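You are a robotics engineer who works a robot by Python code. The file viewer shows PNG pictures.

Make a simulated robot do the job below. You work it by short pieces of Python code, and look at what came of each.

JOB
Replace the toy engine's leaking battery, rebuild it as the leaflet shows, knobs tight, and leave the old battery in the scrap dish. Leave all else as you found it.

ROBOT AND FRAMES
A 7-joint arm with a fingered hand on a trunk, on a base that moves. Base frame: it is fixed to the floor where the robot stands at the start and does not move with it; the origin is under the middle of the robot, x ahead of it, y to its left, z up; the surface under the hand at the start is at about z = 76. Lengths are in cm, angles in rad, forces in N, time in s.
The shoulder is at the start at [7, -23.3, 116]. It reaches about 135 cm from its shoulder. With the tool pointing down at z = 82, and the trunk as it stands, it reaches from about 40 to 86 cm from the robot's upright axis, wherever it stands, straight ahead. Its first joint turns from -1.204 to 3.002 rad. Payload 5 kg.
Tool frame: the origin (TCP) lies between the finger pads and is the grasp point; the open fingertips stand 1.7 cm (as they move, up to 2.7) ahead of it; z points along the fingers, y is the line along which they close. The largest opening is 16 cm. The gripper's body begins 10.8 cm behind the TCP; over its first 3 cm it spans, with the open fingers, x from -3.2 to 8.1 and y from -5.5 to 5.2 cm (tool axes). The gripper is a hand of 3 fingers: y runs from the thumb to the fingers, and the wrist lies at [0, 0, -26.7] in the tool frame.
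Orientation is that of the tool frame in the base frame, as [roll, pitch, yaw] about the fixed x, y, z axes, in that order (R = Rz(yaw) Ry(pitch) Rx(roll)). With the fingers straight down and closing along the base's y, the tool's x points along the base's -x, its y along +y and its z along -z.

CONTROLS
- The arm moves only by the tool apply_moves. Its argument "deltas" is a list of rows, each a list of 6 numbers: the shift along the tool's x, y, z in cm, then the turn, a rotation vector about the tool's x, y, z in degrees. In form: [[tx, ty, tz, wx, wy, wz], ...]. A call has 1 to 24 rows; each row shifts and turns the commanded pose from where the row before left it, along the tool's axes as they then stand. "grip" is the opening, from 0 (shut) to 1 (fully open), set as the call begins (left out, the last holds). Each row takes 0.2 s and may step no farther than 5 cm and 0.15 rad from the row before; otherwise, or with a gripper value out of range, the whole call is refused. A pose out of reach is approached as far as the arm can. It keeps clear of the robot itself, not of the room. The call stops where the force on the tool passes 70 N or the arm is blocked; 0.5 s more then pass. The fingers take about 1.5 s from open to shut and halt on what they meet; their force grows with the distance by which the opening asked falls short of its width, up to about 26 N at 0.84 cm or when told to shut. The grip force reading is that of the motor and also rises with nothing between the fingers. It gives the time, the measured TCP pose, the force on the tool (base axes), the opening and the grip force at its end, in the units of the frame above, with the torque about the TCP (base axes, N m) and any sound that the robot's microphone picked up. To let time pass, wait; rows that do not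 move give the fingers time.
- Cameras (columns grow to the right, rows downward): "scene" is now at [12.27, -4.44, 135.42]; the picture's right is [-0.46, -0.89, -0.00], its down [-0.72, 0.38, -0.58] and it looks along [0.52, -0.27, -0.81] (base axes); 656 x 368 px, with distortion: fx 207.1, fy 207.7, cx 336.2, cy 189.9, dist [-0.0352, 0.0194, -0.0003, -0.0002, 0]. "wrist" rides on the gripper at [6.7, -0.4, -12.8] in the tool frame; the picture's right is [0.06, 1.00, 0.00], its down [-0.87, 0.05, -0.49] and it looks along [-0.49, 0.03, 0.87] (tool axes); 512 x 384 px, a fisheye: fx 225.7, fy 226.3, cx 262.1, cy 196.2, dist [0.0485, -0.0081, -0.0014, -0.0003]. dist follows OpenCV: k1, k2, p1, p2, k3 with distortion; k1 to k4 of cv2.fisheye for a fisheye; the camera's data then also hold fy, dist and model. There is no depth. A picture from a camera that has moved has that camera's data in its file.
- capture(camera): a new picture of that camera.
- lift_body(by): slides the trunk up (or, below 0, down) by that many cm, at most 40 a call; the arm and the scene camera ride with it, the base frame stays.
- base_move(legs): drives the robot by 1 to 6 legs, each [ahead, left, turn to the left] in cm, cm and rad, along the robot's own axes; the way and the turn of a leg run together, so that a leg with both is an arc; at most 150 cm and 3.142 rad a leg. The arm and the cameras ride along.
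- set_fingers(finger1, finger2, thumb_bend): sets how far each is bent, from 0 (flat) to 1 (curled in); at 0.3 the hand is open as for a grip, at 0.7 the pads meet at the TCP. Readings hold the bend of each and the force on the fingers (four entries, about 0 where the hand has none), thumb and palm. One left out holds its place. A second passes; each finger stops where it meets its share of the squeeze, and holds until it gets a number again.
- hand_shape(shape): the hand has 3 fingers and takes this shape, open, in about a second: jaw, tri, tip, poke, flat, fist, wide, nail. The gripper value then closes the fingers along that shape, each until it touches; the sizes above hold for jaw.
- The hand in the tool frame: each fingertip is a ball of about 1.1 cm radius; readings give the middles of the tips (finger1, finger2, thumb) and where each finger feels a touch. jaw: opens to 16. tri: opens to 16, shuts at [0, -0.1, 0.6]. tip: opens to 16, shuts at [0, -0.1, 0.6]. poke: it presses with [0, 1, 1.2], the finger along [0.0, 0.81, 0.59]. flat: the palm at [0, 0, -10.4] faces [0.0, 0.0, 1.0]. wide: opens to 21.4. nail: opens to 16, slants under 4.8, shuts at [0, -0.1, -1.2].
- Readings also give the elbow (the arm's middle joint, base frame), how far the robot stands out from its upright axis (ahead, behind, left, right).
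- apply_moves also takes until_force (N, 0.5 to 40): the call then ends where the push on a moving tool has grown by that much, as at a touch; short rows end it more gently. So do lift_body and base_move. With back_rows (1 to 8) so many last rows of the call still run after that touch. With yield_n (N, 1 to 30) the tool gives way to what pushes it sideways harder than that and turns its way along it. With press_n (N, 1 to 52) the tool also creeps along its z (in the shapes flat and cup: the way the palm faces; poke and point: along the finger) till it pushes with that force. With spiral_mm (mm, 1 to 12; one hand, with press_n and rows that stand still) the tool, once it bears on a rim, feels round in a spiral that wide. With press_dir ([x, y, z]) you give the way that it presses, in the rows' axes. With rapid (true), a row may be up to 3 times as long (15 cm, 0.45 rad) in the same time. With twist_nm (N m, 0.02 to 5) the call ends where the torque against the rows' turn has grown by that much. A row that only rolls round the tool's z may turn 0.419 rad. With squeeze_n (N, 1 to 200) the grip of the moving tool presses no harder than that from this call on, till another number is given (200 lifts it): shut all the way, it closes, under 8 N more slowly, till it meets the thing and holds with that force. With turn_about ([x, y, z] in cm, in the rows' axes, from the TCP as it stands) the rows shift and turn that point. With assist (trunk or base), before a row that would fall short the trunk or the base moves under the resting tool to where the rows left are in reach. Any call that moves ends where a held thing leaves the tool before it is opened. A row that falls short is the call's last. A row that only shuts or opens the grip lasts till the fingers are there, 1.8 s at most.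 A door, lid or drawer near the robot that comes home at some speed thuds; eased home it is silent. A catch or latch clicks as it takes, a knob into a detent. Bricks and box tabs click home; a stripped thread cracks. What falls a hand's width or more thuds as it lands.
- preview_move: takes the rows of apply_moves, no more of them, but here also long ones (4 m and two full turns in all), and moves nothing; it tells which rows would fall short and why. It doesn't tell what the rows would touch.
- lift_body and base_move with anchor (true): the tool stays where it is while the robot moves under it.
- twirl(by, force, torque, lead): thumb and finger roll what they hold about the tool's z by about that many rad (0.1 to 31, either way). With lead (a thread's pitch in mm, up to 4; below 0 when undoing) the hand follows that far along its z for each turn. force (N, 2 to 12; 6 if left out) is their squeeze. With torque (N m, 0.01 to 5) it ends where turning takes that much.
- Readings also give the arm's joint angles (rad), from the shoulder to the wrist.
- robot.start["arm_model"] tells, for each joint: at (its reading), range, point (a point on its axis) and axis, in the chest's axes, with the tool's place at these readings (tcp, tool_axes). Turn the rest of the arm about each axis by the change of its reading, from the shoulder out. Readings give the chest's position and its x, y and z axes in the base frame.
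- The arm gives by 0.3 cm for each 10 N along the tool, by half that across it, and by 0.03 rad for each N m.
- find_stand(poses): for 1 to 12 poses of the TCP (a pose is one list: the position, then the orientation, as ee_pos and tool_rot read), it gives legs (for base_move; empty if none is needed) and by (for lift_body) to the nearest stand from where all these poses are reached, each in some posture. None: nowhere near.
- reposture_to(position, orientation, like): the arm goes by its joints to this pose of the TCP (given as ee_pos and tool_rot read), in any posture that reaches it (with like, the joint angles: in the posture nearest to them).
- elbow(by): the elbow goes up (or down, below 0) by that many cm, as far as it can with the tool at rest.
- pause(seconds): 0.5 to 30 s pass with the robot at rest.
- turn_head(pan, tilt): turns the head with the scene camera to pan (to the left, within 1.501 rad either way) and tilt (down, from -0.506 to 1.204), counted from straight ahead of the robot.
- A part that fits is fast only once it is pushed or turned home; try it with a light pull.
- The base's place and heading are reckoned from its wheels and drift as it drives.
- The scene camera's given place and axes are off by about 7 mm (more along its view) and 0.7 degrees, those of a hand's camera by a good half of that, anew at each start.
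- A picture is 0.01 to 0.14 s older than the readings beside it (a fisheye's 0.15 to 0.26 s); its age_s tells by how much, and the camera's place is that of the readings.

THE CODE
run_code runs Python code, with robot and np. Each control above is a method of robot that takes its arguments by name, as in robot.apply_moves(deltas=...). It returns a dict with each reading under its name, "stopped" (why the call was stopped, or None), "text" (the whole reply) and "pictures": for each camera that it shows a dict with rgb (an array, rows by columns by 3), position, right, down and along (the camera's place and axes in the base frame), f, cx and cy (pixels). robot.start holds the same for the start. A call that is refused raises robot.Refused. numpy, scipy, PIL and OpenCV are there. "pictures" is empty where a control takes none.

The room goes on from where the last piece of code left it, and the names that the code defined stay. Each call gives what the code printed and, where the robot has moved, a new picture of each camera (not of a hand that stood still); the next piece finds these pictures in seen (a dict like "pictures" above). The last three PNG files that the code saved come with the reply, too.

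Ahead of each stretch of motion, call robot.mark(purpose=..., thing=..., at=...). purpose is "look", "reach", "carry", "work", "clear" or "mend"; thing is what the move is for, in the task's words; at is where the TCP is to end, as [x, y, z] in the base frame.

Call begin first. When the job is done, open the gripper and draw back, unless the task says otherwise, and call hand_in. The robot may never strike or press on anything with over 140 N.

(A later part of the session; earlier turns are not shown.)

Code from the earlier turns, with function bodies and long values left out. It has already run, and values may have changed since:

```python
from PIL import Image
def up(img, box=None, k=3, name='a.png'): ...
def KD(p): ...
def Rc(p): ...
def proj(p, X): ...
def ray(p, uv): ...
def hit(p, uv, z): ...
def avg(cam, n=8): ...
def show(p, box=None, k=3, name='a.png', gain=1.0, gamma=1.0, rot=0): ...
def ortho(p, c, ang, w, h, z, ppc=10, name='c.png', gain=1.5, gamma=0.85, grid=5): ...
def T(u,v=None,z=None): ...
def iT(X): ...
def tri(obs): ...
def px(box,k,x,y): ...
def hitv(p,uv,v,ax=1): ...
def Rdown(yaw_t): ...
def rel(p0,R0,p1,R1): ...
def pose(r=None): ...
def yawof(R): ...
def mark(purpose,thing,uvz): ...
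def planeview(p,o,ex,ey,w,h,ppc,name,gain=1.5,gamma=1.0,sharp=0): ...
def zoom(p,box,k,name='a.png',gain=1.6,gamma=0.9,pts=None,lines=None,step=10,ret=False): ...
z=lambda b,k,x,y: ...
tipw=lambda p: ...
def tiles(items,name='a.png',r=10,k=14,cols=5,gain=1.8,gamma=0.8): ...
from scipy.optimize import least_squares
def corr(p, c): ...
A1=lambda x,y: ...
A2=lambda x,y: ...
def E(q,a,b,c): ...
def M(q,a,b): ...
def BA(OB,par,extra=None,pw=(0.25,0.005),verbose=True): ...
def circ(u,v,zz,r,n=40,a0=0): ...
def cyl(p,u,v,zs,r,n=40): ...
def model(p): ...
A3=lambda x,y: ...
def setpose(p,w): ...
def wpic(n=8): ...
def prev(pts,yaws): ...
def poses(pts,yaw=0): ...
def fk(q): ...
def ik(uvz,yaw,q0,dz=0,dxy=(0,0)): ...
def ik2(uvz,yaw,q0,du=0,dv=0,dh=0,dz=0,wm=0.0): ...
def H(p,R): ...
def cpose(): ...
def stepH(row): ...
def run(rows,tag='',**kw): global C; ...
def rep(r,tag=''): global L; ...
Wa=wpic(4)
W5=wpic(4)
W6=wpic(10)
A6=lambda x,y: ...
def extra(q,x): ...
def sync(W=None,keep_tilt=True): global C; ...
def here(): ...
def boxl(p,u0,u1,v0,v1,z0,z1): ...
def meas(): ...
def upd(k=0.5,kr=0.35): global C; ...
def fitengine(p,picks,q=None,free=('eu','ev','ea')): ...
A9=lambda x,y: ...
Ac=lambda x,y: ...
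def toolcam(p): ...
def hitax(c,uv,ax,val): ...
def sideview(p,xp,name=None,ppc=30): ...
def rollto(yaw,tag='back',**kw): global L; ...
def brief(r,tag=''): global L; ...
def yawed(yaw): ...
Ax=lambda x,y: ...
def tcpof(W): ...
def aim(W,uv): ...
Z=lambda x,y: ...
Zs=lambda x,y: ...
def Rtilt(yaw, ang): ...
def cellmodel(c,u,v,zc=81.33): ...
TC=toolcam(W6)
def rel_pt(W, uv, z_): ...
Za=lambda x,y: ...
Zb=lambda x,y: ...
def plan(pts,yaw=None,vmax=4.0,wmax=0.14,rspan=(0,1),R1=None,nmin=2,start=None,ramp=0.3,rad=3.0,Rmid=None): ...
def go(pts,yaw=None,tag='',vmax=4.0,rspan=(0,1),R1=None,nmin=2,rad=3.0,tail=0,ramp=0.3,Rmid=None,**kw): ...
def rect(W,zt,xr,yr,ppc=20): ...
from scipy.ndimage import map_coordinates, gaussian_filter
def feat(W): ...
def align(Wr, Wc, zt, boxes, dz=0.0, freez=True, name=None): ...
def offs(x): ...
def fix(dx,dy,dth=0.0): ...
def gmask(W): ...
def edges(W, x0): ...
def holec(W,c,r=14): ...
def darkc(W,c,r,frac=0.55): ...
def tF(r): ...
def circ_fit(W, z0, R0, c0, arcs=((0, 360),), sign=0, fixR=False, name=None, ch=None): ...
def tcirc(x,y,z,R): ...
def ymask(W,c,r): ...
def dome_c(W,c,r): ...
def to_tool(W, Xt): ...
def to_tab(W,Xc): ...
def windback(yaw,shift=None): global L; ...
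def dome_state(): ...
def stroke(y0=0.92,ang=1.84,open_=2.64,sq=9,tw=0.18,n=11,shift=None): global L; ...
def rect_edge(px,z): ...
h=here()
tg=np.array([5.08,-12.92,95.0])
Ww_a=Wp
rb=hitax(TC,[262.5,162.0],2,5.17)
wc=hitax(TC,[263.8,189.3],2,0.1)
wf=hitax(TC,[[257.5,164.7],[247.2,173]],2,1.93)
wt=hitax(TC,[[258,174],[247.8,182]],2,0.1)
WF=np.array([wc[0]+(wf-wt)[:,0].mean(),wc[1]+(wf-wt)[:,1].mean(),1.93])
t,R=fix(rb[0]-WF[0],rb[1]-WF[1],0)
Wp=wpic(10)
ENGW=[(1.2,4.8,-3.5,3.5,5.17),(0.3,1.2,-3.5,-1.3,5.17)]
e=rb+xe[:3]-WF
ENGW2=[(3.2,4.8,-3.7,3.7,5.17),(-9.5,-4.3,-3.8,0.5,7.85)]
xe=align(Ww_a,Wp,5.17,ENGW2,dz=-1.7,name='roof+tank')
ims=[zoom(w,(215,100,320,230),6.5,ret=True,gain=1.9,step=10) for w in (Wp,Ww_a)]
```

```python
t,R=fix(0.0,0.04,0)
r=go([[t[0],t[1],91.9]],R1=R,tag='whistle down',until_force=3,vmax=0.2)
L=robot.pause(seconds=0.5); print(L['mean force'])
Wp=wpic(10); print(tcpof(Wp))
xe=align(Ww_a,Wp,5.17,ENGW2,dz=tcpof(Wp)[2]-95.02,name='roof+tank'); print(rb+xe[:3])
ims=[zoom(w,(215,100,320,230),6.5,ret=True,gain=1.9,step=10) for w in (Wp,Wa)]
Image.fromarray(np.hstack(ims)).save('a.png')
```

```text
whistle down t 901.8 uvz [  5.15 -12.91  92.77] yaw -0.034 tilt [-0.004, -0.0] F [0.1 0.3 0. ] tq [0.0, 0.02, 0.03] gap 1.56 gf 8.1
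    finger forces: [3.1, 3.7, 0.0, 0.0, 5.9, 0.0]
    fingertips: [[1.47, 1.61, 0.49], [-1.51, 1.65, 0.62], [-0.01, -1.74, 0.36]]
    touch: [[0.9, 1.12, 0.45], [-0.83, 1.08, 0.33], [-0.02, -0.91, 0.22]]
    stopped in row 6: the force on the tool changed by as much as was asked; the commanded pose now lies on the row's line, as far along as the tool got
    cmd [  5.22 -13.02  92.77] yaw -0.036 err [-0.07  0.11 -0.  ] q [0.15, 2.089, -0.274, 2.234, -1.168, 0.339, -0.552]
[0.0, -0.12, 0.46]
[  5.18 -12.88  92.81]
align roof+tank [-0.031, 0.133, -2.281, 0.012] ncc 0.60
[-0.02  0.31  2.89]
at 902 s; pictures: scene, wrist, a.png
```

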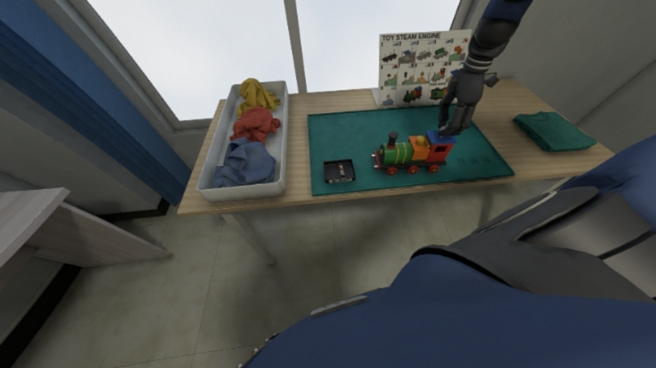

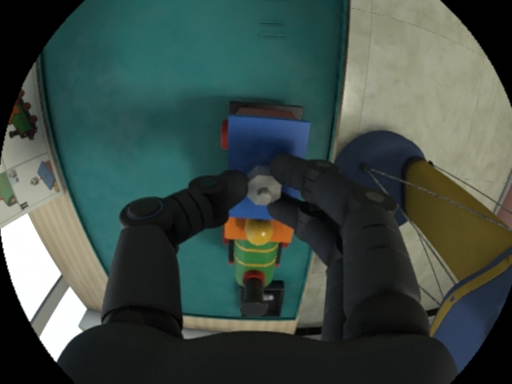

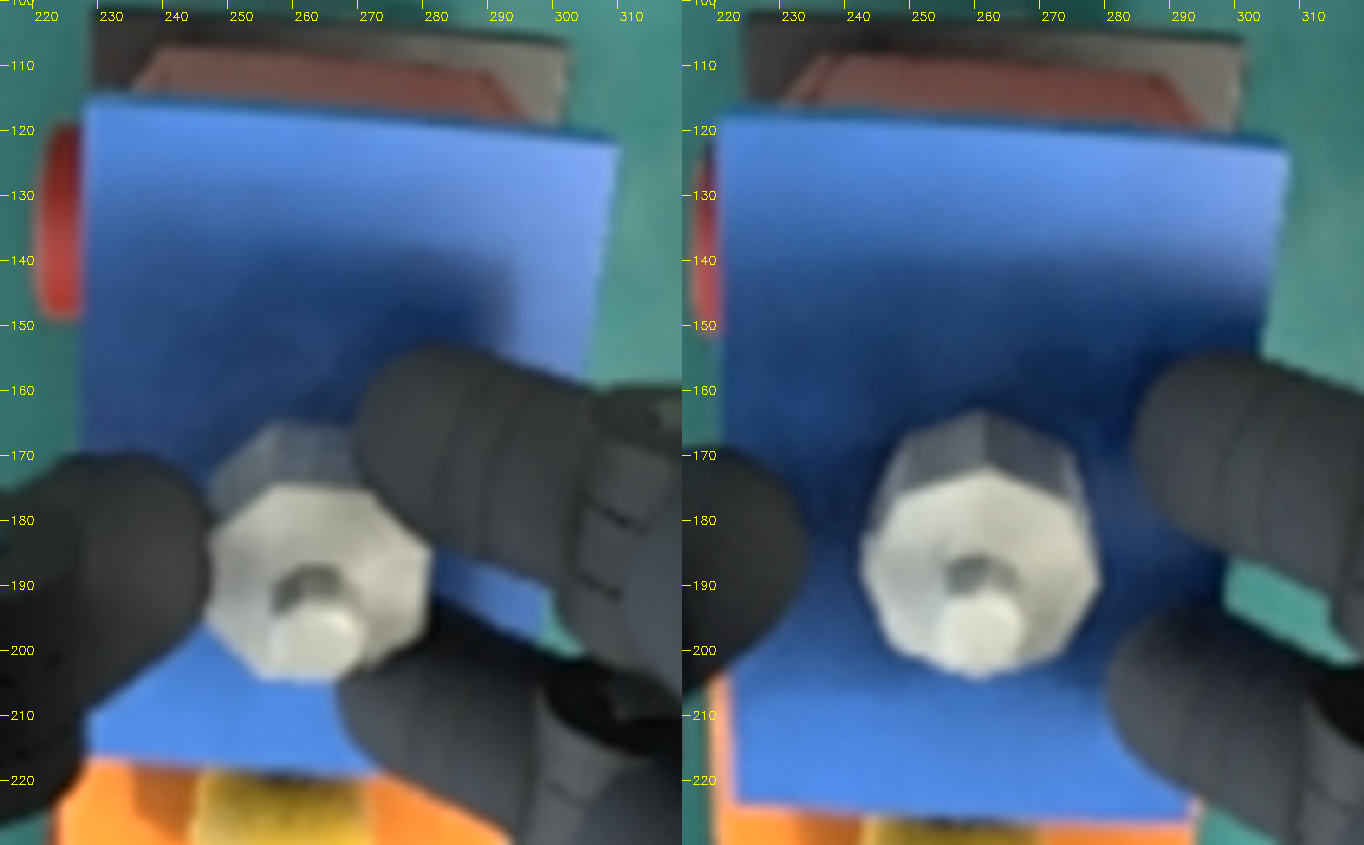

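```python
t,R=fix(0.03,0.13,0)
r=go([[t[0],t[1],92.88],[t[0],t[1],91.9]],R1=R,tag='whistle down',until_force=3,vmax=0.15,rad=0.03)
L=robot.pause(seconds=0.5); print(L['mean force'])
Wp=wpic(10); print(tcpof(Wp))
xe=align(Ww_a,Wp,5.17,ENGW2,dz=tcpof(Wp)[2]-95.02,name='roof+tank'); print(rb+xe[:3])
ims=[zoom(w,(215,100,320,230),6.5,ret=True,gain=1.9,step=10) for w in (Wp,Wa)]
Image.fromarray(np.hstack(ims)).save('a.png')
```

```text
whistle down t 904.0 uvz [  5.25 -13.12  92.84] yaw -0.034 tilt [-0.004, -0.0] F [ 0.2 -0.   0.9] tq [-0.01, -0.01, -0.01] gap 1.56 gf 8.2
    finger forces: [3.2, 3.9, 0.1, 0.0, 6.0, 0.0]
    fingertips: [[1.47, 1.61, 0.49], [-1.51, 1.65, 0.62], [-0.01, -1.74, 0.36]]
    touch: [[0.89, 1.13, 0.38], [-0.9, 1.07, 0.47], [-0.06, -0.86, 0.22]]
    stopped in row 6: the force on the tool changed by as much as was asked; the commanded pose now lies on the row's line, as far along as the tool got
    cmd [  5.25 -13.16  92.76] yaw -0.036 err [0.01 0.04 0.08] q [0.155, 2.087, -0.278, 2.236, -1.166, 0.337, -0.552]
[0.01, -0.22, -0.29]
[  5.25 -13.06  92.85]
align roof+tank [-0.026, 0.003, -2.348, 0.01] ncc 0.60
[-0.02  0.18  2.82]
at 905 s; pictures: scene, wrist, a.png
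```

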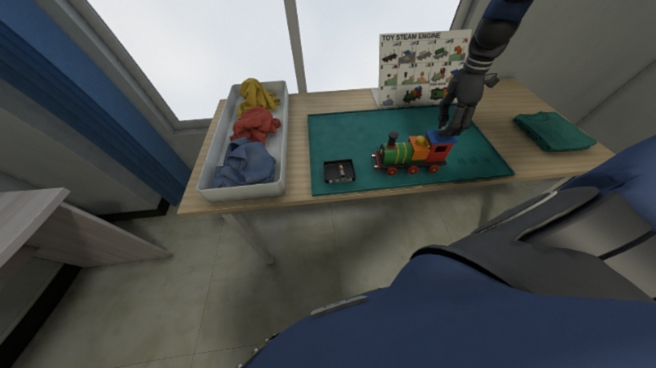

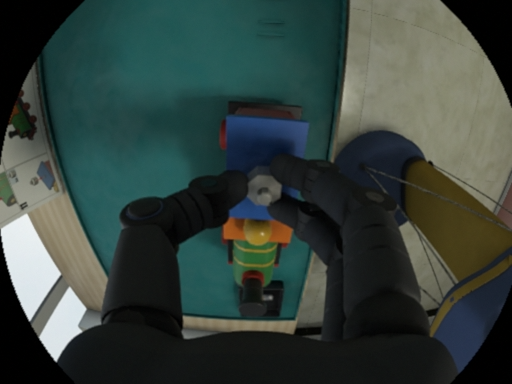

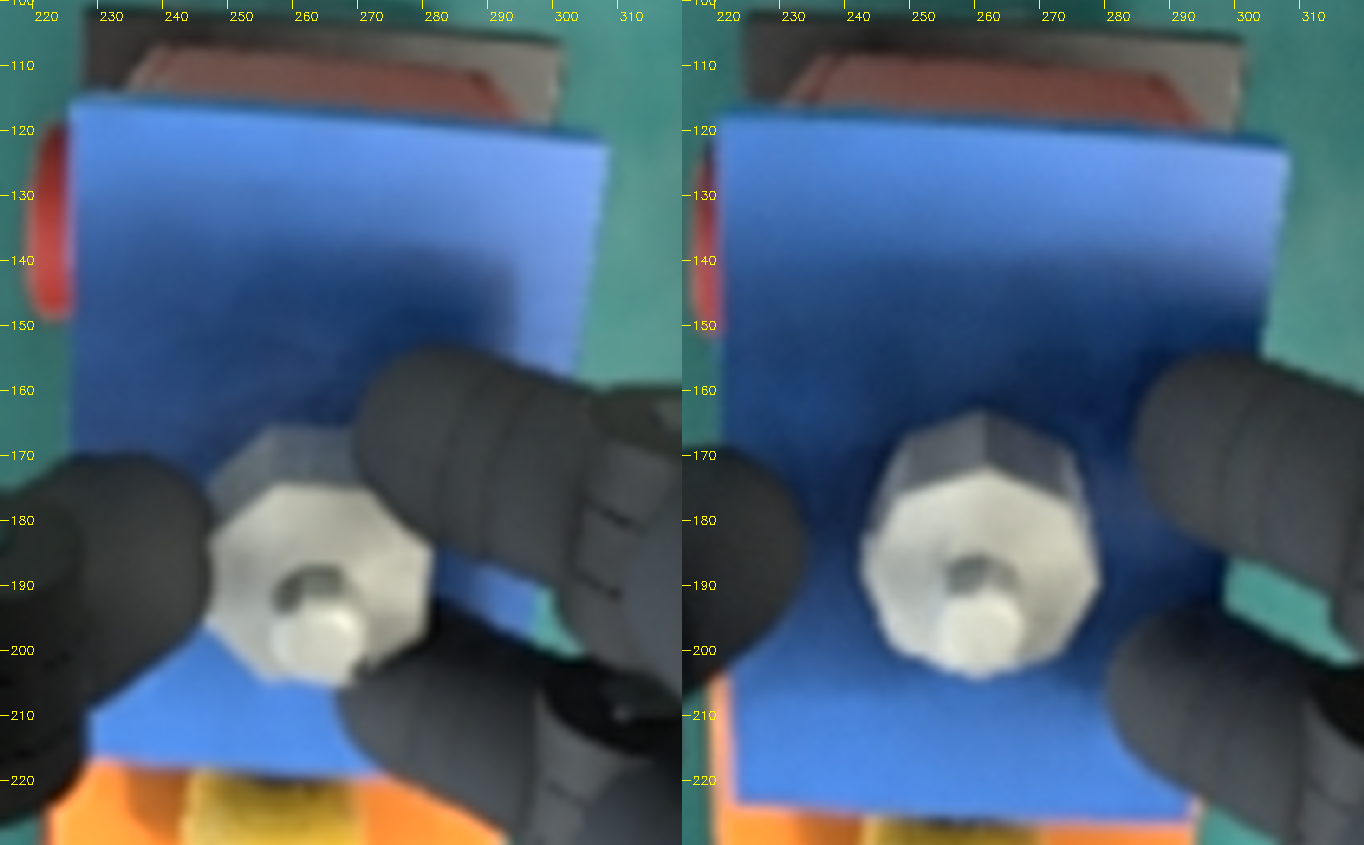

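```python
ims=[zoom(w,(240,155,290,225),13,ret=True,gain=1.9,step=5) for w in (Wp,W5)]
Image.fromarray(np.hstack(ims)).save('a.png')
RE=[(3.3,4.7,-3.6,3.6),(-4.7,-3.6,-1.8,0.8),(1.5,3.3,-3.6,-2.4),(2.2,3.3,2.4,3.6)]
for nm in ('Wa','W5'):
    w=globals()[nm]; zt=tcpof(w)[2]-89.85
    xr=align(w,Wp,zt,RE,dz=0.9,name='roof vs '+nm)
xw=align(W5,Wp,0.15,[(-1.4,1.5,-1.3,0.5)],dz=0.0,name='whistle top vs W5')
print('top centre W5',hitax(TC,[259,187.8],2,0.15),'Wa',hitax(TC,[261,188.2],2,0.1),'now',hitax(TC,[264,189.8],2,0.1))
```

```text
align roof vs Wa [-0.078, 0.105, 1.092, 0.016] ncc 0.85
align roof vs W5 [-0.18, 0.242, 0.959, 0.007] ncc 0.84
align whistle top vs W5 [-0.177, 0.352, 0.052, 0.008] ncc 0.80
top centre W5 [ 0.1  -0.05  0.15] Wa [0.11 0.08 0.1 ] now [0.   0.29 0.1 ]
at 905 s; pictures: a.png
```

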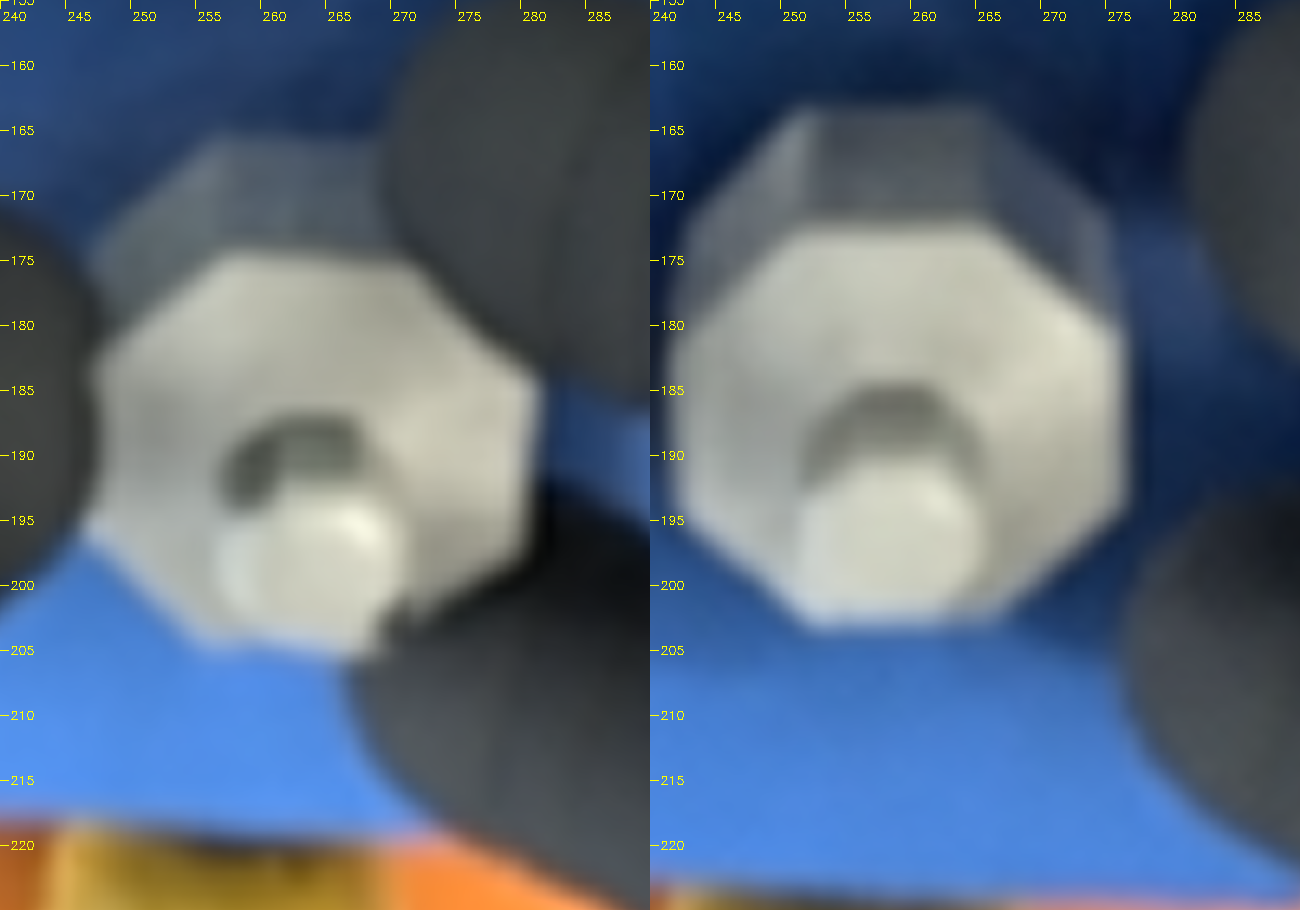

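```python
r=robot.apply_moves(deltas=[[0]*6]*3,press_n=4,spiral_mm=2.5); L=rep(r,'spiral'); print(r['stopped'])
L=robot.pause(seconds=0.5); print(L['mean force'])
Wp=wpic(10); print(tcpof(Wp))
xr=align(W5,Wp,tcpof(W5)[2]-89.85,RE,dz=tcpof(Wp)[2]-91.89,name='roof vs W5')
xw=align(W5,Wp,0.15,[(-1.4,1.5,-1.3,0.5)],dz=0.0,name='whistle top vs W5')
ims=[zoom(w,(215,100,320,230),6.5,ret=True,gain=1.9,step=10) for w in (Wp,W5)]
Image.fromarray(np.hstack(ims)).save('a.png')
```

```text
spiral t 908.3 uvz [  5.16 -13.02  92.17] yaw -0.032 tilt [0.002, -0.008] F [-1.9  1.3  2.8] tq [0.03, 0.03, 0.0] gap 1.31 gf 7.4
    mean force: [0.64, 0.79, 1.64]
    finger forces: [2.9, 5.1, 0.0, 0.0, 6.7, 0.1]
    fingertips: [[1.48, 1.59, 0.53], [-1.51, 1.65, 0.62], [-0.04, -1.81, 0.51]]
    touch: [[0.92, 0.93, 0.63], [-0.95, 1.09, 0.64], [0.03, -0.88, 0.28]]
    the tool went since the first touch: [0.06, 0.12, -0.58]
    stopped in row 3: it sank and bears again, or is held from two sides; the commanded pose is now the measured one
stopped in row 3: it sank and bears again, or is held from two sides; the commanded pose is now the measured one
[1.87, 1.35, 2.14]
[  5.12 -13.01  92.16]
align roof vs W5 [-0.064, 0.266, 0.27, 0.013] ncc 0.84
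align whistle top vs W5 [-0.137, 0.339, -0.106, 0.019] ncc 0.87
at 909 s; pictures: scene, wrist, a.png
```

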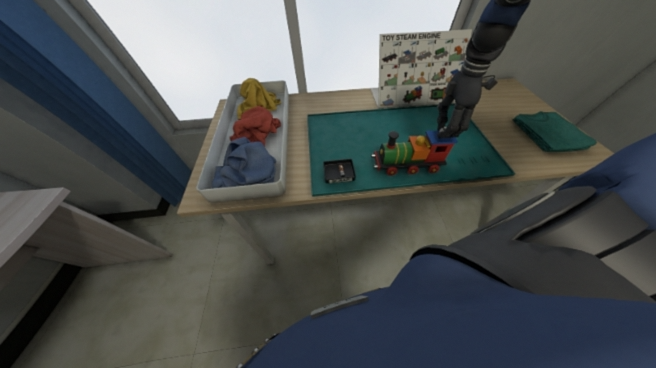

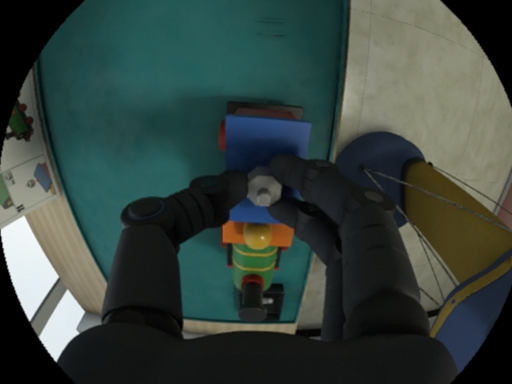

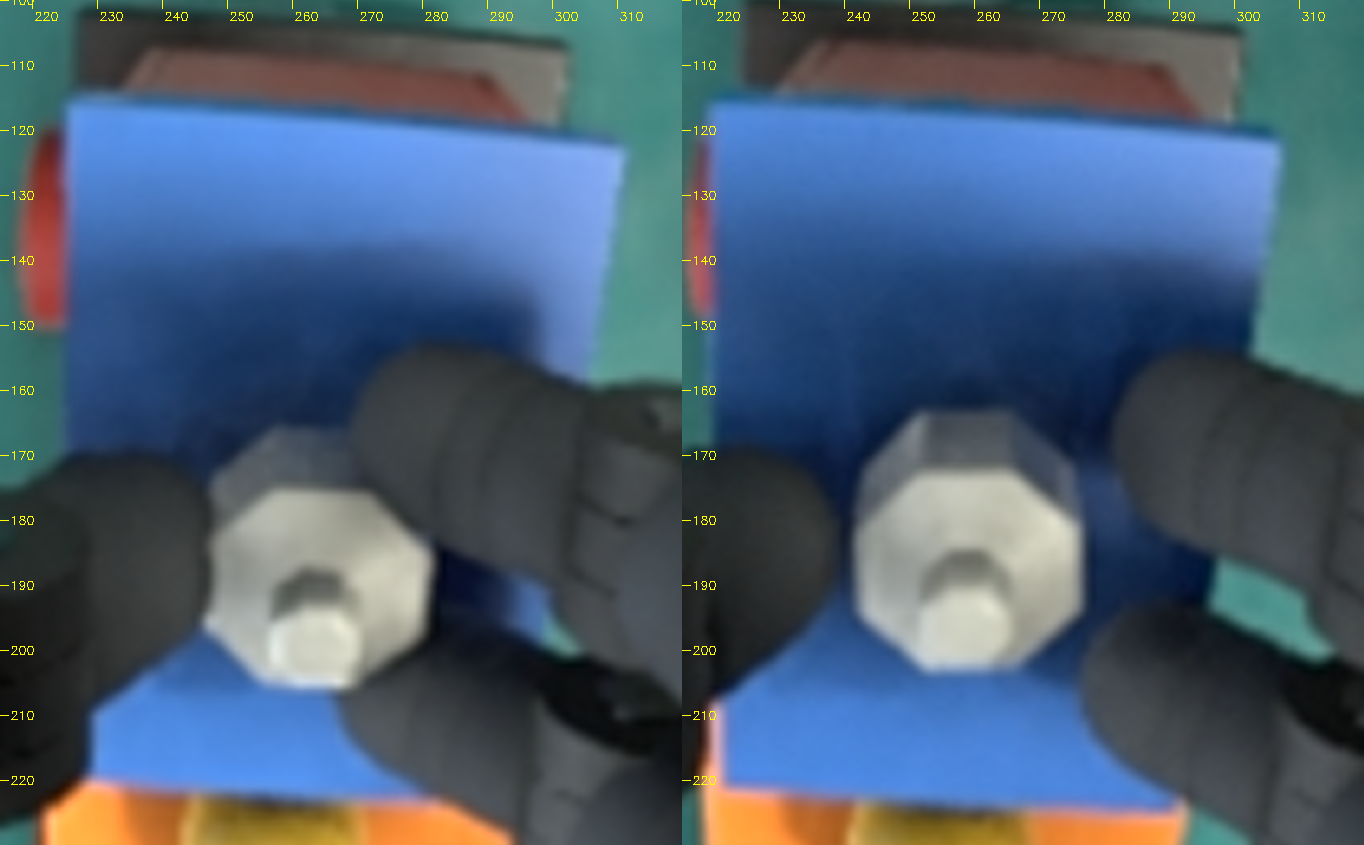

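```python
C=H(T(tcpof(Wp)),pose()[1]); h=here()
mark('work','whistle screwed down tight',[h[0],h[1],91.9])
r=robot.twirl(by=7.5,lead=1.5,force=7); L=rep(r,'twirl'); tot=r['fingers rolled']
Wp=dome_state()
ims=[zoom(w,(205,100,320,240),6,ret=True,gain=1.9,step=10) for w in (Wp,W6)]
Image.fromarray(np.hstack(ims)).save('a.png')
```

```text
twirl t 936.5 uvz [  5.03 -13.48  92.03] yaw -1.261 tilt [0.004, -0.008] F [-0.4  0.5 -0.7] tq [0.01, 0.03, 0.01] gap 2.23 gf 0.1
    mean force: [-0.03, -0.21, -0.49]
    finger forces: [0.1, 0.0, 0.1, 0.1, 0.5, 0.0]
    fingertips: [[1.46, 2.11, 0.59], [-1.49, 2.1, 0.64], [-0.06, -2.34, 0.47]]
    touch: [-, -, [-0.09, -1.17, 0.49]]
    fingers rolled: 7.505
    strokes: 4
   tcp [  5.05 -13.38  92.05] yaw -1.26
at 937 s; pictures: scene, wrist, a.png
```

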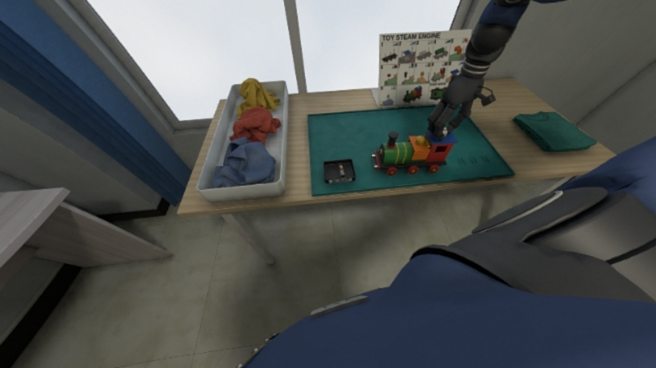

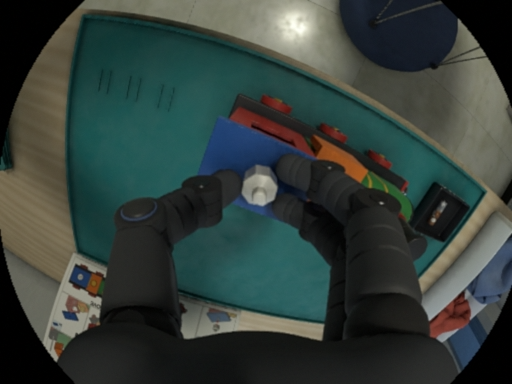

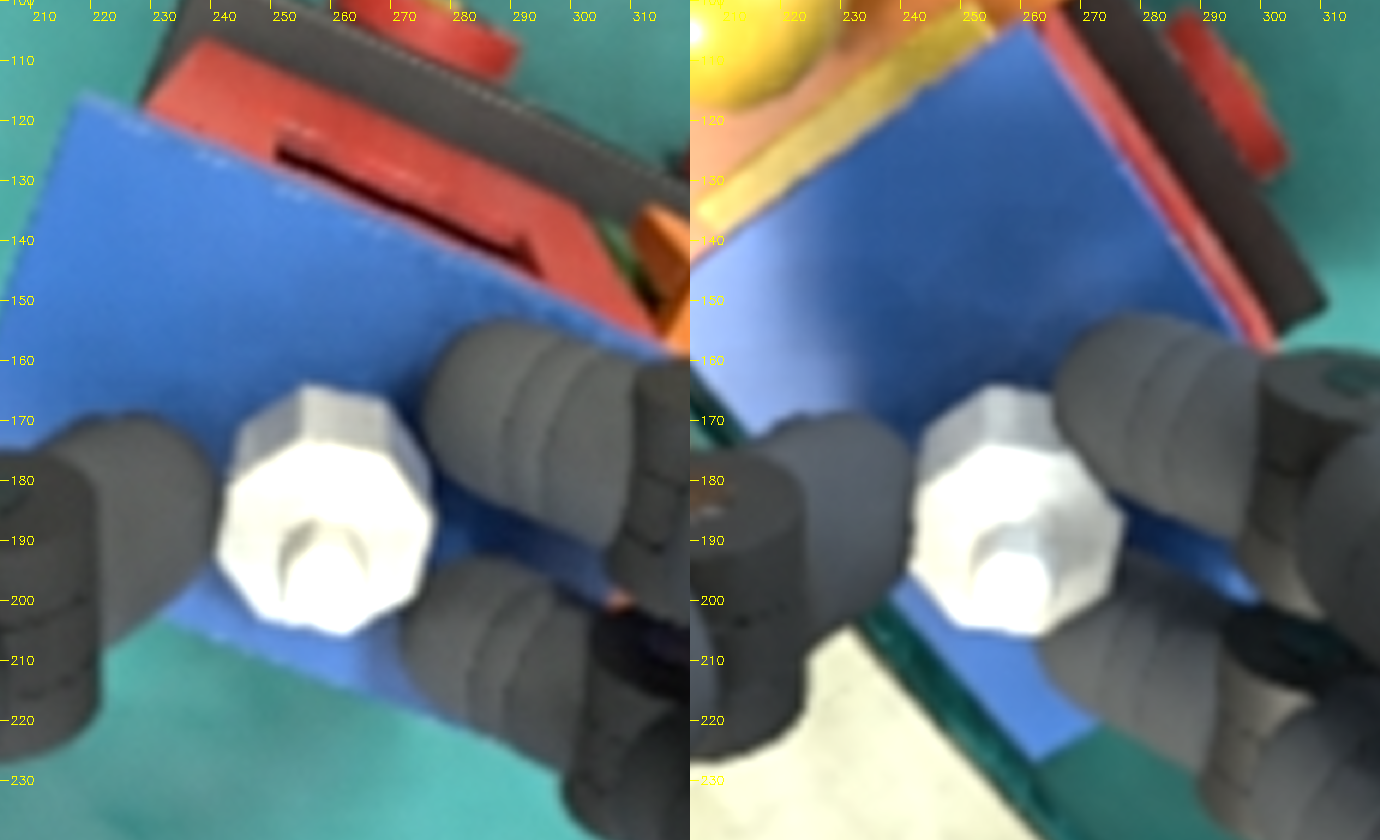

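```python
r=robot.twirl(by=8.0,lead=1.2,force=7,torque=0.12); L=rep(r,'twirl'); tot+=r['fingers rolled']
Wp=dome_state()
ims=[zoom(w,(205,100,320,240),6,ret=True,gain=1.6,step=10) for w in (Wp,W6)]
Image.fromarray(np.hstack(ims)).save('a.png')
```

```text
twirl t 972.0 uvz [  5.04 -13.46  91.74] yaw -2.978 tilt [-0.008, -0.006] F [-0.3 -0.2 -0.3] tq [0.0, -0.02, 0.01] gap 2.37 gf 0.1
    mean force: [0.29, 0.05, -0.25]
    finger forces: [0.0, 0.0, 0.0, 0.0, 0.0, 0.0]
    fingertips: [[1.45, 2.18, 0.64], [-1.49, 2.29, 0.58], [0.01, -2.37, 0.47]]
    fingers rolled: 7.994
    strokes: 5
   tcp [  5.06 -13.4   91.78] yaw -2.98
at 972 s; pictures: scene, wrist, a.png
```

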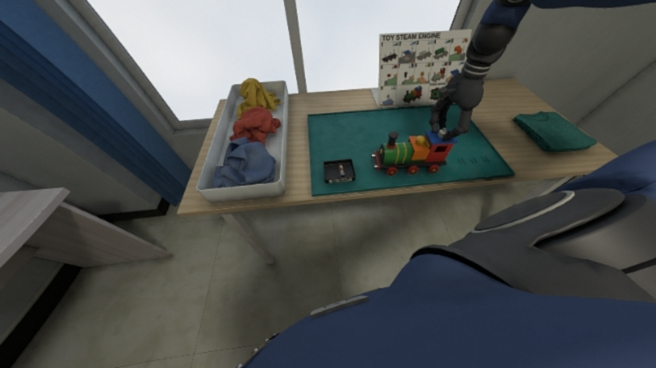

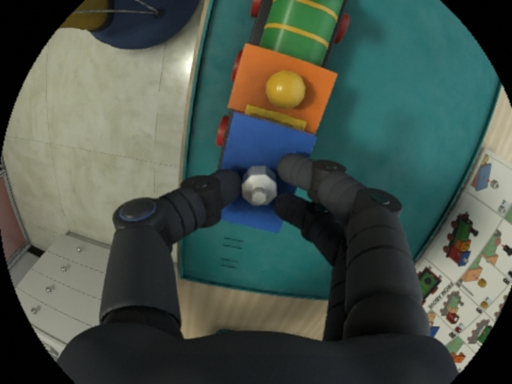

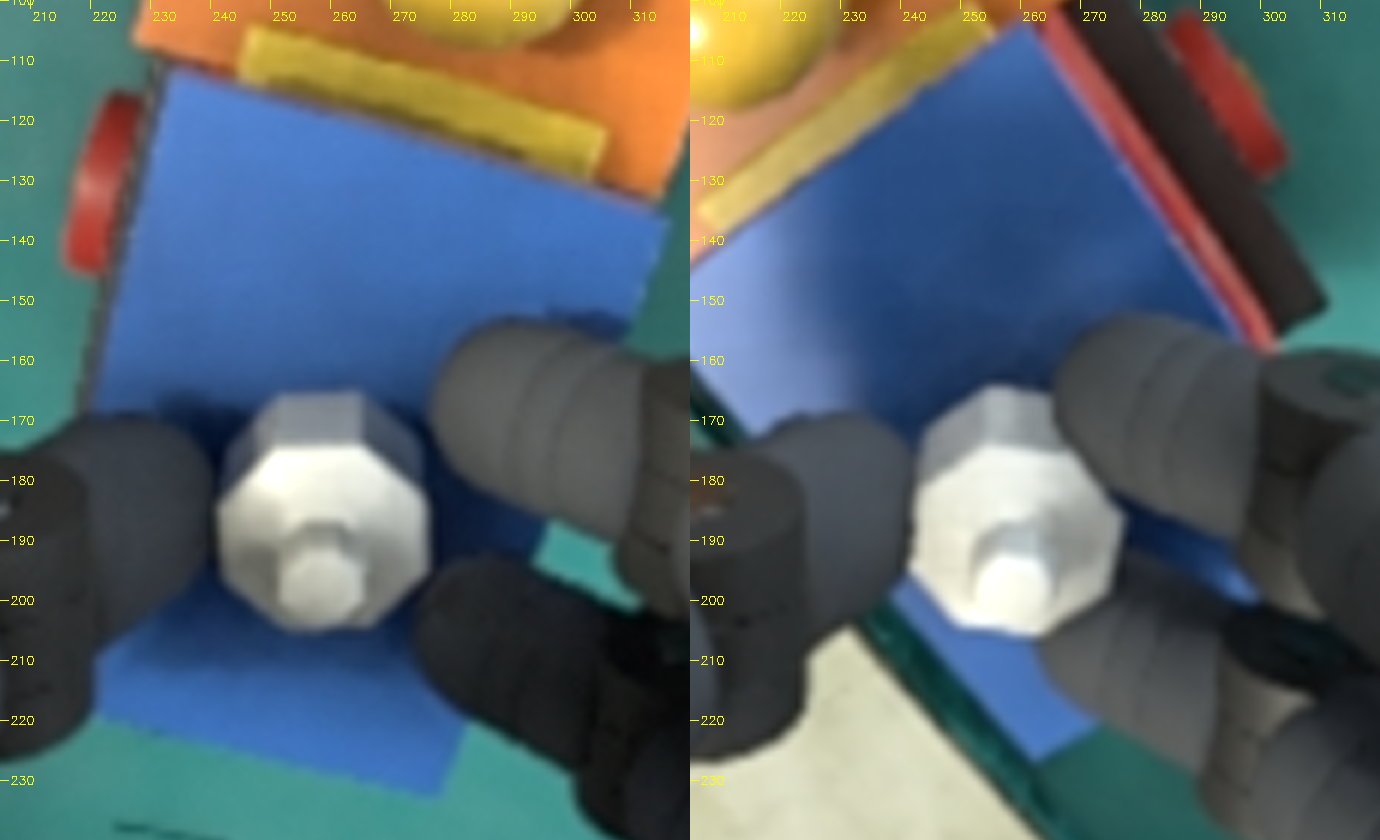

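```python
L=robot.apply_moves(deltas=[[0,0,-0.22,0,0,0]],grip=2.9/16)
for i in range(3):
    r,a=stroke(y0=0.22,ang=np.pi,open_=2.9,sq=9,tw=0.17,n=17); tot+=a
    if r['stopped']: break
print(tot); L=robot.pause(seconds=0.5); print(L['wrist_torque'],L['mean force'],L['finger forces'],L['touch']); Wp=dome_state()
ims=[zoom(w,(205,100,320,240),6,ret=True,gain=1.6,step=10) for w in (Wp,Wa)]
Image.fromarray(np.hstack(ims)).save('a.png')
```

```text
stroke t 980.5 turned 3.14 ff [3.7, 2.2, 0.0, 0.0, 4.6, 0.1] tq [-0.04, -0.02, 0.06] F [-0.2, 0.9, -0.6] gap 1.29 None [  5.05 -13.42  91.83]
stroke t 990.6 turned 3.15 ff [3.0, 4.1, 0.0, 0.0, 8.4, 0.0] tq [0.01, -0.01, 0.07] F [-4.2, 0.1, 1.6] gap 1.41 None [  5.01 -13.52  92.04]
stroke t 1000.7 turned 3.14 ff [2.4, 3.5, 0.0, 0.0, 5.1, 0.0] tq [0.02, -0.06, 0.17] F [1.6, 1.5, -0.2] gap 1.39 None [  4.96 -13.35  91.94]
24.92555592153876
Traceback (most recent call last):
  File "code179", line 6, in <module>
    print(tot); L=robot.pause(seconds=0.5); print(L['wrist_torque'],L['mean force'],L['finger forces'],L['touch']); Wp=dome_state()
                                                                                                       ~^^^^^^^^^
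KeyError: 'touch'
at 1003 s; pictures: scene, wrist
```

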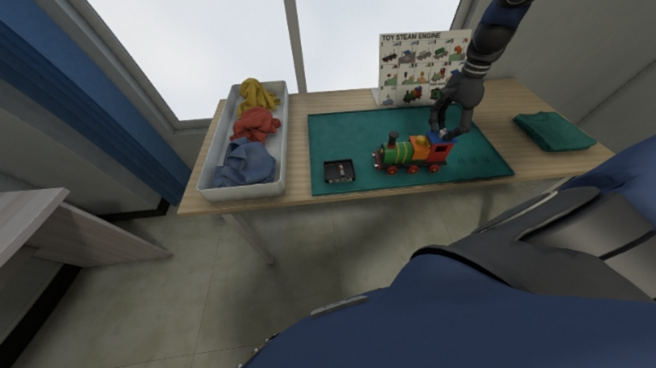

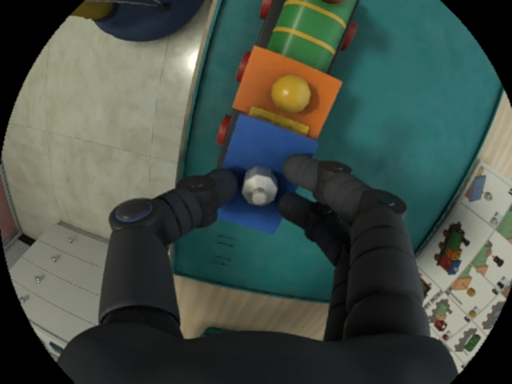

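```python
Wprev=Wp; Wp=dome_state()
ims=[zoom(w,(205,40,350,245),4.8,ret=True,gain=1.6,step=10) for w in (Wp,Wprev)]
Image.fromarray(np.hstack(ims)).save('a.png')
```

```text
tcp [  5.01 -13.49  91.98] yaw -2.92
at 1003 s; pictures: a.png
```

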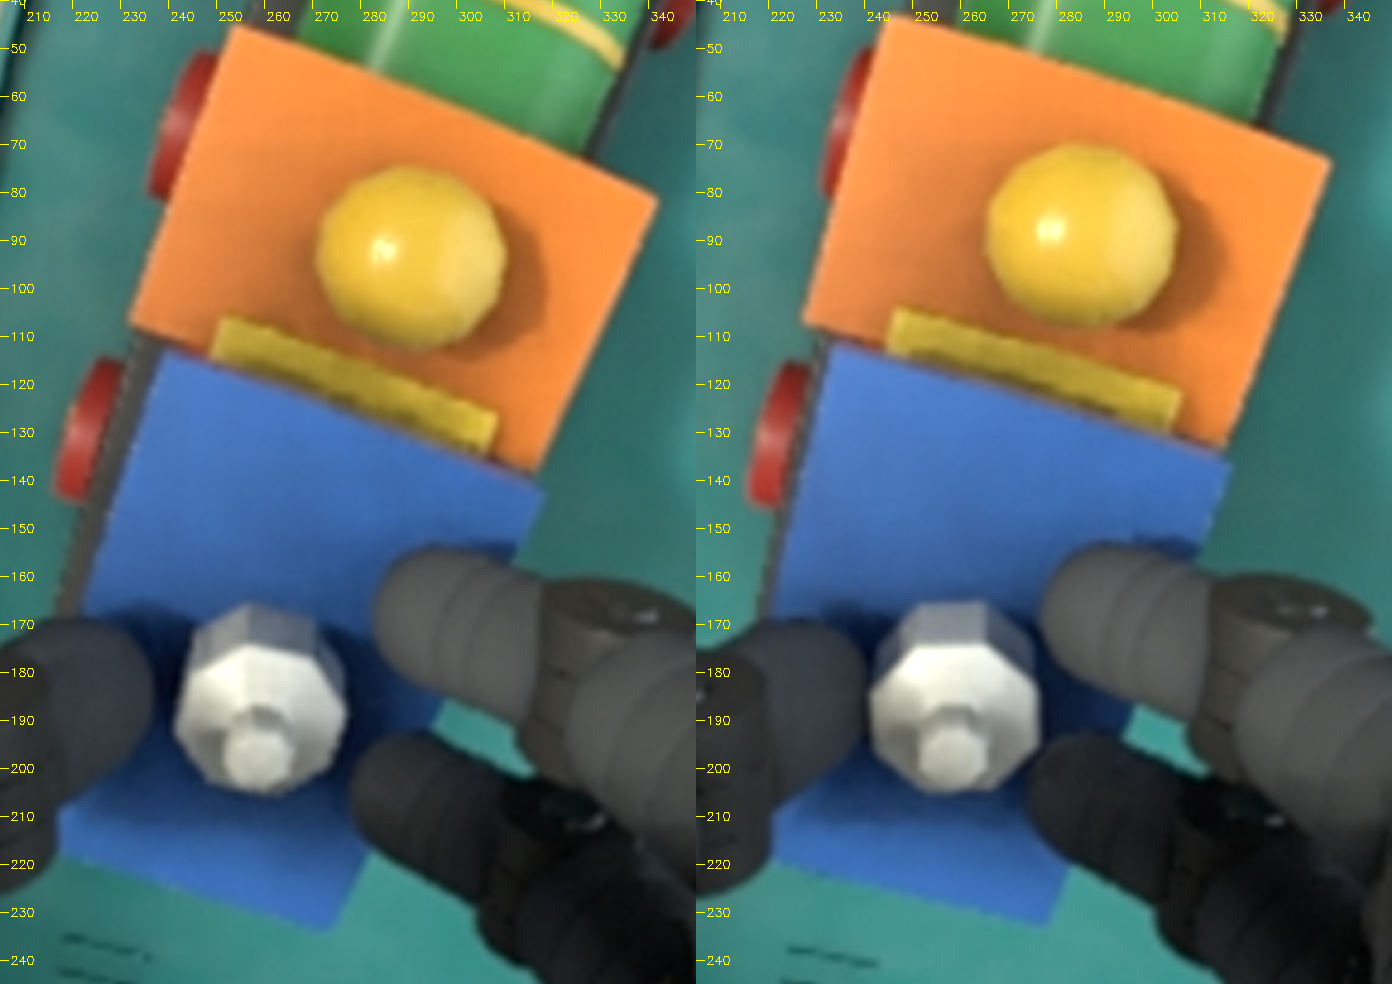

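```python
def samp_edges(W,P,N,wid=0.22):
    im=np.log(np.asarray(W['rgb'],np.float32)+10); s_=np.arange(-wid,wid+1e-6,0.01)
    X=P[:,None,:]+s_[None,:,None]*N[:,None,:]; m=proj(TC,X)
    s=np.stack([map_coordinates(im[...,k],[m[...,1],m[...,0]],order=3,mode='nearest') for k in range(3)],-1)
    g=np.linalg.norm(np.gradient(s,axis=1),axis=-1); i=g.argmax(1); return m[np.arange(len(P)),i],g.max(1)
def poly_fit(W,x0,verts,use=None,name='',wids=(0.25,0.15,0.12)):
    # x = (x,y,z,theta) of a flat polygon with known vertices
    x=np.array(x0,float); V=np.array(verts,float); n=len(V); use=use or range(n)
    for wid in wids:
        c_,s_=np.cos(x[3]),np.sin(x[3]); Rz=np.array([[c_,-s_],[s_,c_]]); P=[];N=[];E=[]
        for i in use:
            if isinstance(i,tuple): i,a,b=i
            else: a,b=0.2,0.8
            A,B=V[i],V[(i+1)%n]; d=(B-A)/np.linalg.norm(B-A); nn=np.array([d[1],-d[0]])
            for f in np.linspace(a,b,8): P.append(np.r_[Rz@(A+f*(B-A))+x[:2],x[2]]); N.append(np.r_[Rz@nn,0]); E.append(np.r_[nn,nn@A])
        px,g=samp_edges(W,np.array(P),np.array(N),wid); E=np.array(E)
        def res(v):
            Q=hitax(TC,px,2,v[2])[:,:2]-v[:2]; c_,s_=np.cos(v[3]),np.sin(v[3]); Q=Q@np.array([[c_,-s_],[s_,c_]])
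            return (Q*E[:,:2]).sum(1)-E[:,2]
        o=least_squares(res,x,loss='cauchy',f_scale=0.03); x=o.x
    print(name,np.round(x,3).tolist(),'res %.3f'%np.median(np.abs(o.fun))); return x
OCT=[(1.22*np.cos(a),1.22*np.sin(a)) for a in np.arange(8)*np.pi/4+np.pi/8]
def polyl(x,V):
    c_,s_=np.cos(x[3]),np.sin(x[3]); V=np.array(V+[V[0]]); V=np.concatenate([np.linspace(V[i],V[i+1],6) for i in range(len(V)-1)]); Q=V@np.array([[c_,s_],[-s_,c_]])+x[:2]
    return proj(TC,np.c_[Q,np.full(len(Q),x[2])])
ROOFV=[(3.85,-2.95),(3.85,2.95),(-3.85,2.95),(-3.85,-2.95)]
res={}
for nm,w,th,rth,use in (('Wa',Wa,0.35,0.0,[0,(1,0.05,0.3),(2,0.45,0.95),(3,0.65,0.95)]),('W5',W5,-0.05,0.0,[0,(1,0.05,0.3),(2,0.45,0.95),(3,0.65,0.95)]),('prev',Wprev,-0.05,0.2,[0,(1,0.03,0.15),(2,0.1,0.9),(3,0.6,0.95)]),('now',Wp,0.15,0.26,[0,(1,0.03,0.12),(2,0.1,0.9),(3,0.6,0.95)])):
    xo=poly_fit(w,[0.03,0.0,0.1,th],OCT,name=nm+' whistle'); xr=poly_fit(w,[xo[0],xo[1],2.0,rth],ROOFV,use=use,name=nm+' roof',wids=(0.4,0.25,0.15))
    print('   top above roof',round(xr[2]-xo[2],2),'dx',(xo[:2]-xr[:2]).round(2),'angle vs roof',round((xo[3]-xr[3])%(np.pi/4),3)); res[nm]=(w,xo,xr)
ims=[zoom(w,(205,100,325,240),3.3,ret=True,gain=1.6,step=20,lines=[polyl(xo,OCT),polyl(xr,ROOFV)]) for w,xo,xr in res.values()]
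Image.fromarray(np.hstack(ims)).save('a.png')
```

```text
Wa whistle [0.272, 0.07, -0.322, 0.386] res 0.010
Wa roof [0.429, 0.1, 2.0, -0.016] res 0.013
   top above roof 2.32 dx [-0.16 -0.03] angle vs roof 0.403
W5 whistle [0.346, -0.054, -0.39, -0.086] res 0.009
W5 roof [0.548, -0.006, 2.026, -0.013] res 0.030
   top above roof 2.42 dx [-0.2  -0.05] angle vs roof 0.712
prev whistle [0.268, -0.058, -0.487, -0.117] res 0.010
prev roof [0.448, 0.012, 1.873, 0.219] res 0.008
   top above roof 2.36 dx [-0.18 -0.07] angle vs roof 0.449
now whistle [0.094, -0.038, -0.232, 0.145] res 0.017
now roof [0.263, 0.106, 1.95, 0.274] res 0.015
   top above roof 2.18 dx [-0.17 -0.14] angle vs roof 0.656
at 1003 s; pictures: a.png
```

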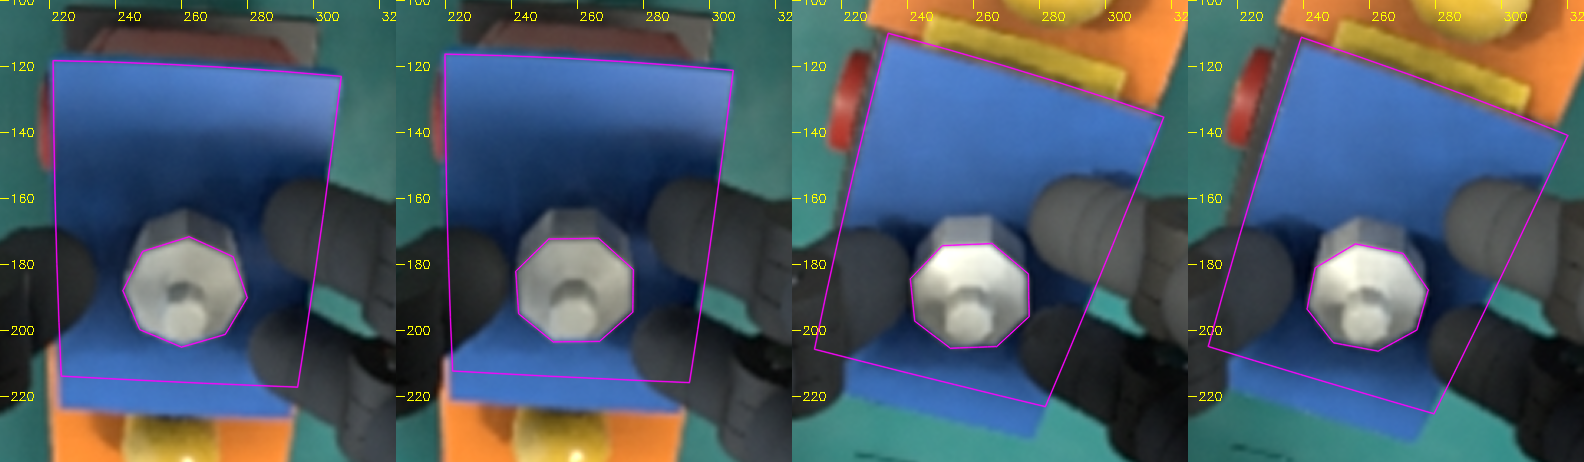

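```python
y_=yawof(pose()[1])+2.996
r=windback(y_)
r=robot.apply_moves(deltas=[[0]*6]*3,grip=0,squeeze_n=12); L=rep(r,'pinch')
Wn_a=wpic(8); y0=yawof(pose()[1])
r=robot.apply_moves(deltas=[[0,0,0,0,0,2.5]]*12+[[0]*6]*2,twist_nm=0.2); L=rep(r,'nip'); print(r['wrist_torque'],y0-yawof(pose()[1]))
L=robot.pause(seconds=0.5); print(L['wrist_torque'])
Wp=dome_state()
ims=[zoom(w,(205,100,320,240),6,ret=True,gain=1.8,step=10) for w in (Wp,Wn_a)]
Image.fromarray(np.hstack(ims)).save('a.png')
```

```text
pinch t 1006.5 uvz [  5.05 -13.44  92.13] yaw 0.074 tilt [-0.006, -0.003] F [ 0.3 -1.5  0. ] tq [0.04, 0.0, 0.04] gap 1.53 gf 8.0
    mean force: [-0.38, 0.11, 0.11]
    finger forces: [4.3, 3.4, 0.0, 0.0, 6.0, 0.0]
    fingertips: [[1.55, 1.42, 0.59], [-1.54, 1.15, 0.65], [-0.01, -2.41, 0.38]]
    touch: [[0.94, 0.74, 0.5], [-0.76, 0.5, 0.48], [-0.03, -1.38, 0.47]]
nip t 1010.0 uvz [  5.07 -13.39  92.09] yaw -0.346 tilt [-0.004, -0.006] F [-1.8 -0.9 -0.1] tq [-0.01, -0.02, 0.16] gap 1.25 gf 11.7
    finger forces: [11.0, 7.7, 0.0, 0.0, 9.7, 0.0]
    fingertips: [[1.47, 1.14, 0.68], [-1.48, 1.05, 0.73], [-0.05, -2.32, 0.37]]
    touch: [[0.89, 0.85, 0.6], [-0.93, 0.76, 0.7], [0.11, -1.37, 0.58]]
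    stopped in row 11: the torque grew by the amount asked; the commanded pose is now the measured one
[-0.01, -0.02, 0.16] 0.41999999999999993
[0.02, -0.02, 0.14]
   tcp [  5.07 -13.39  92.07] yaw -0.35
at 1011 s; pictures: scene, wrist, a.png
```

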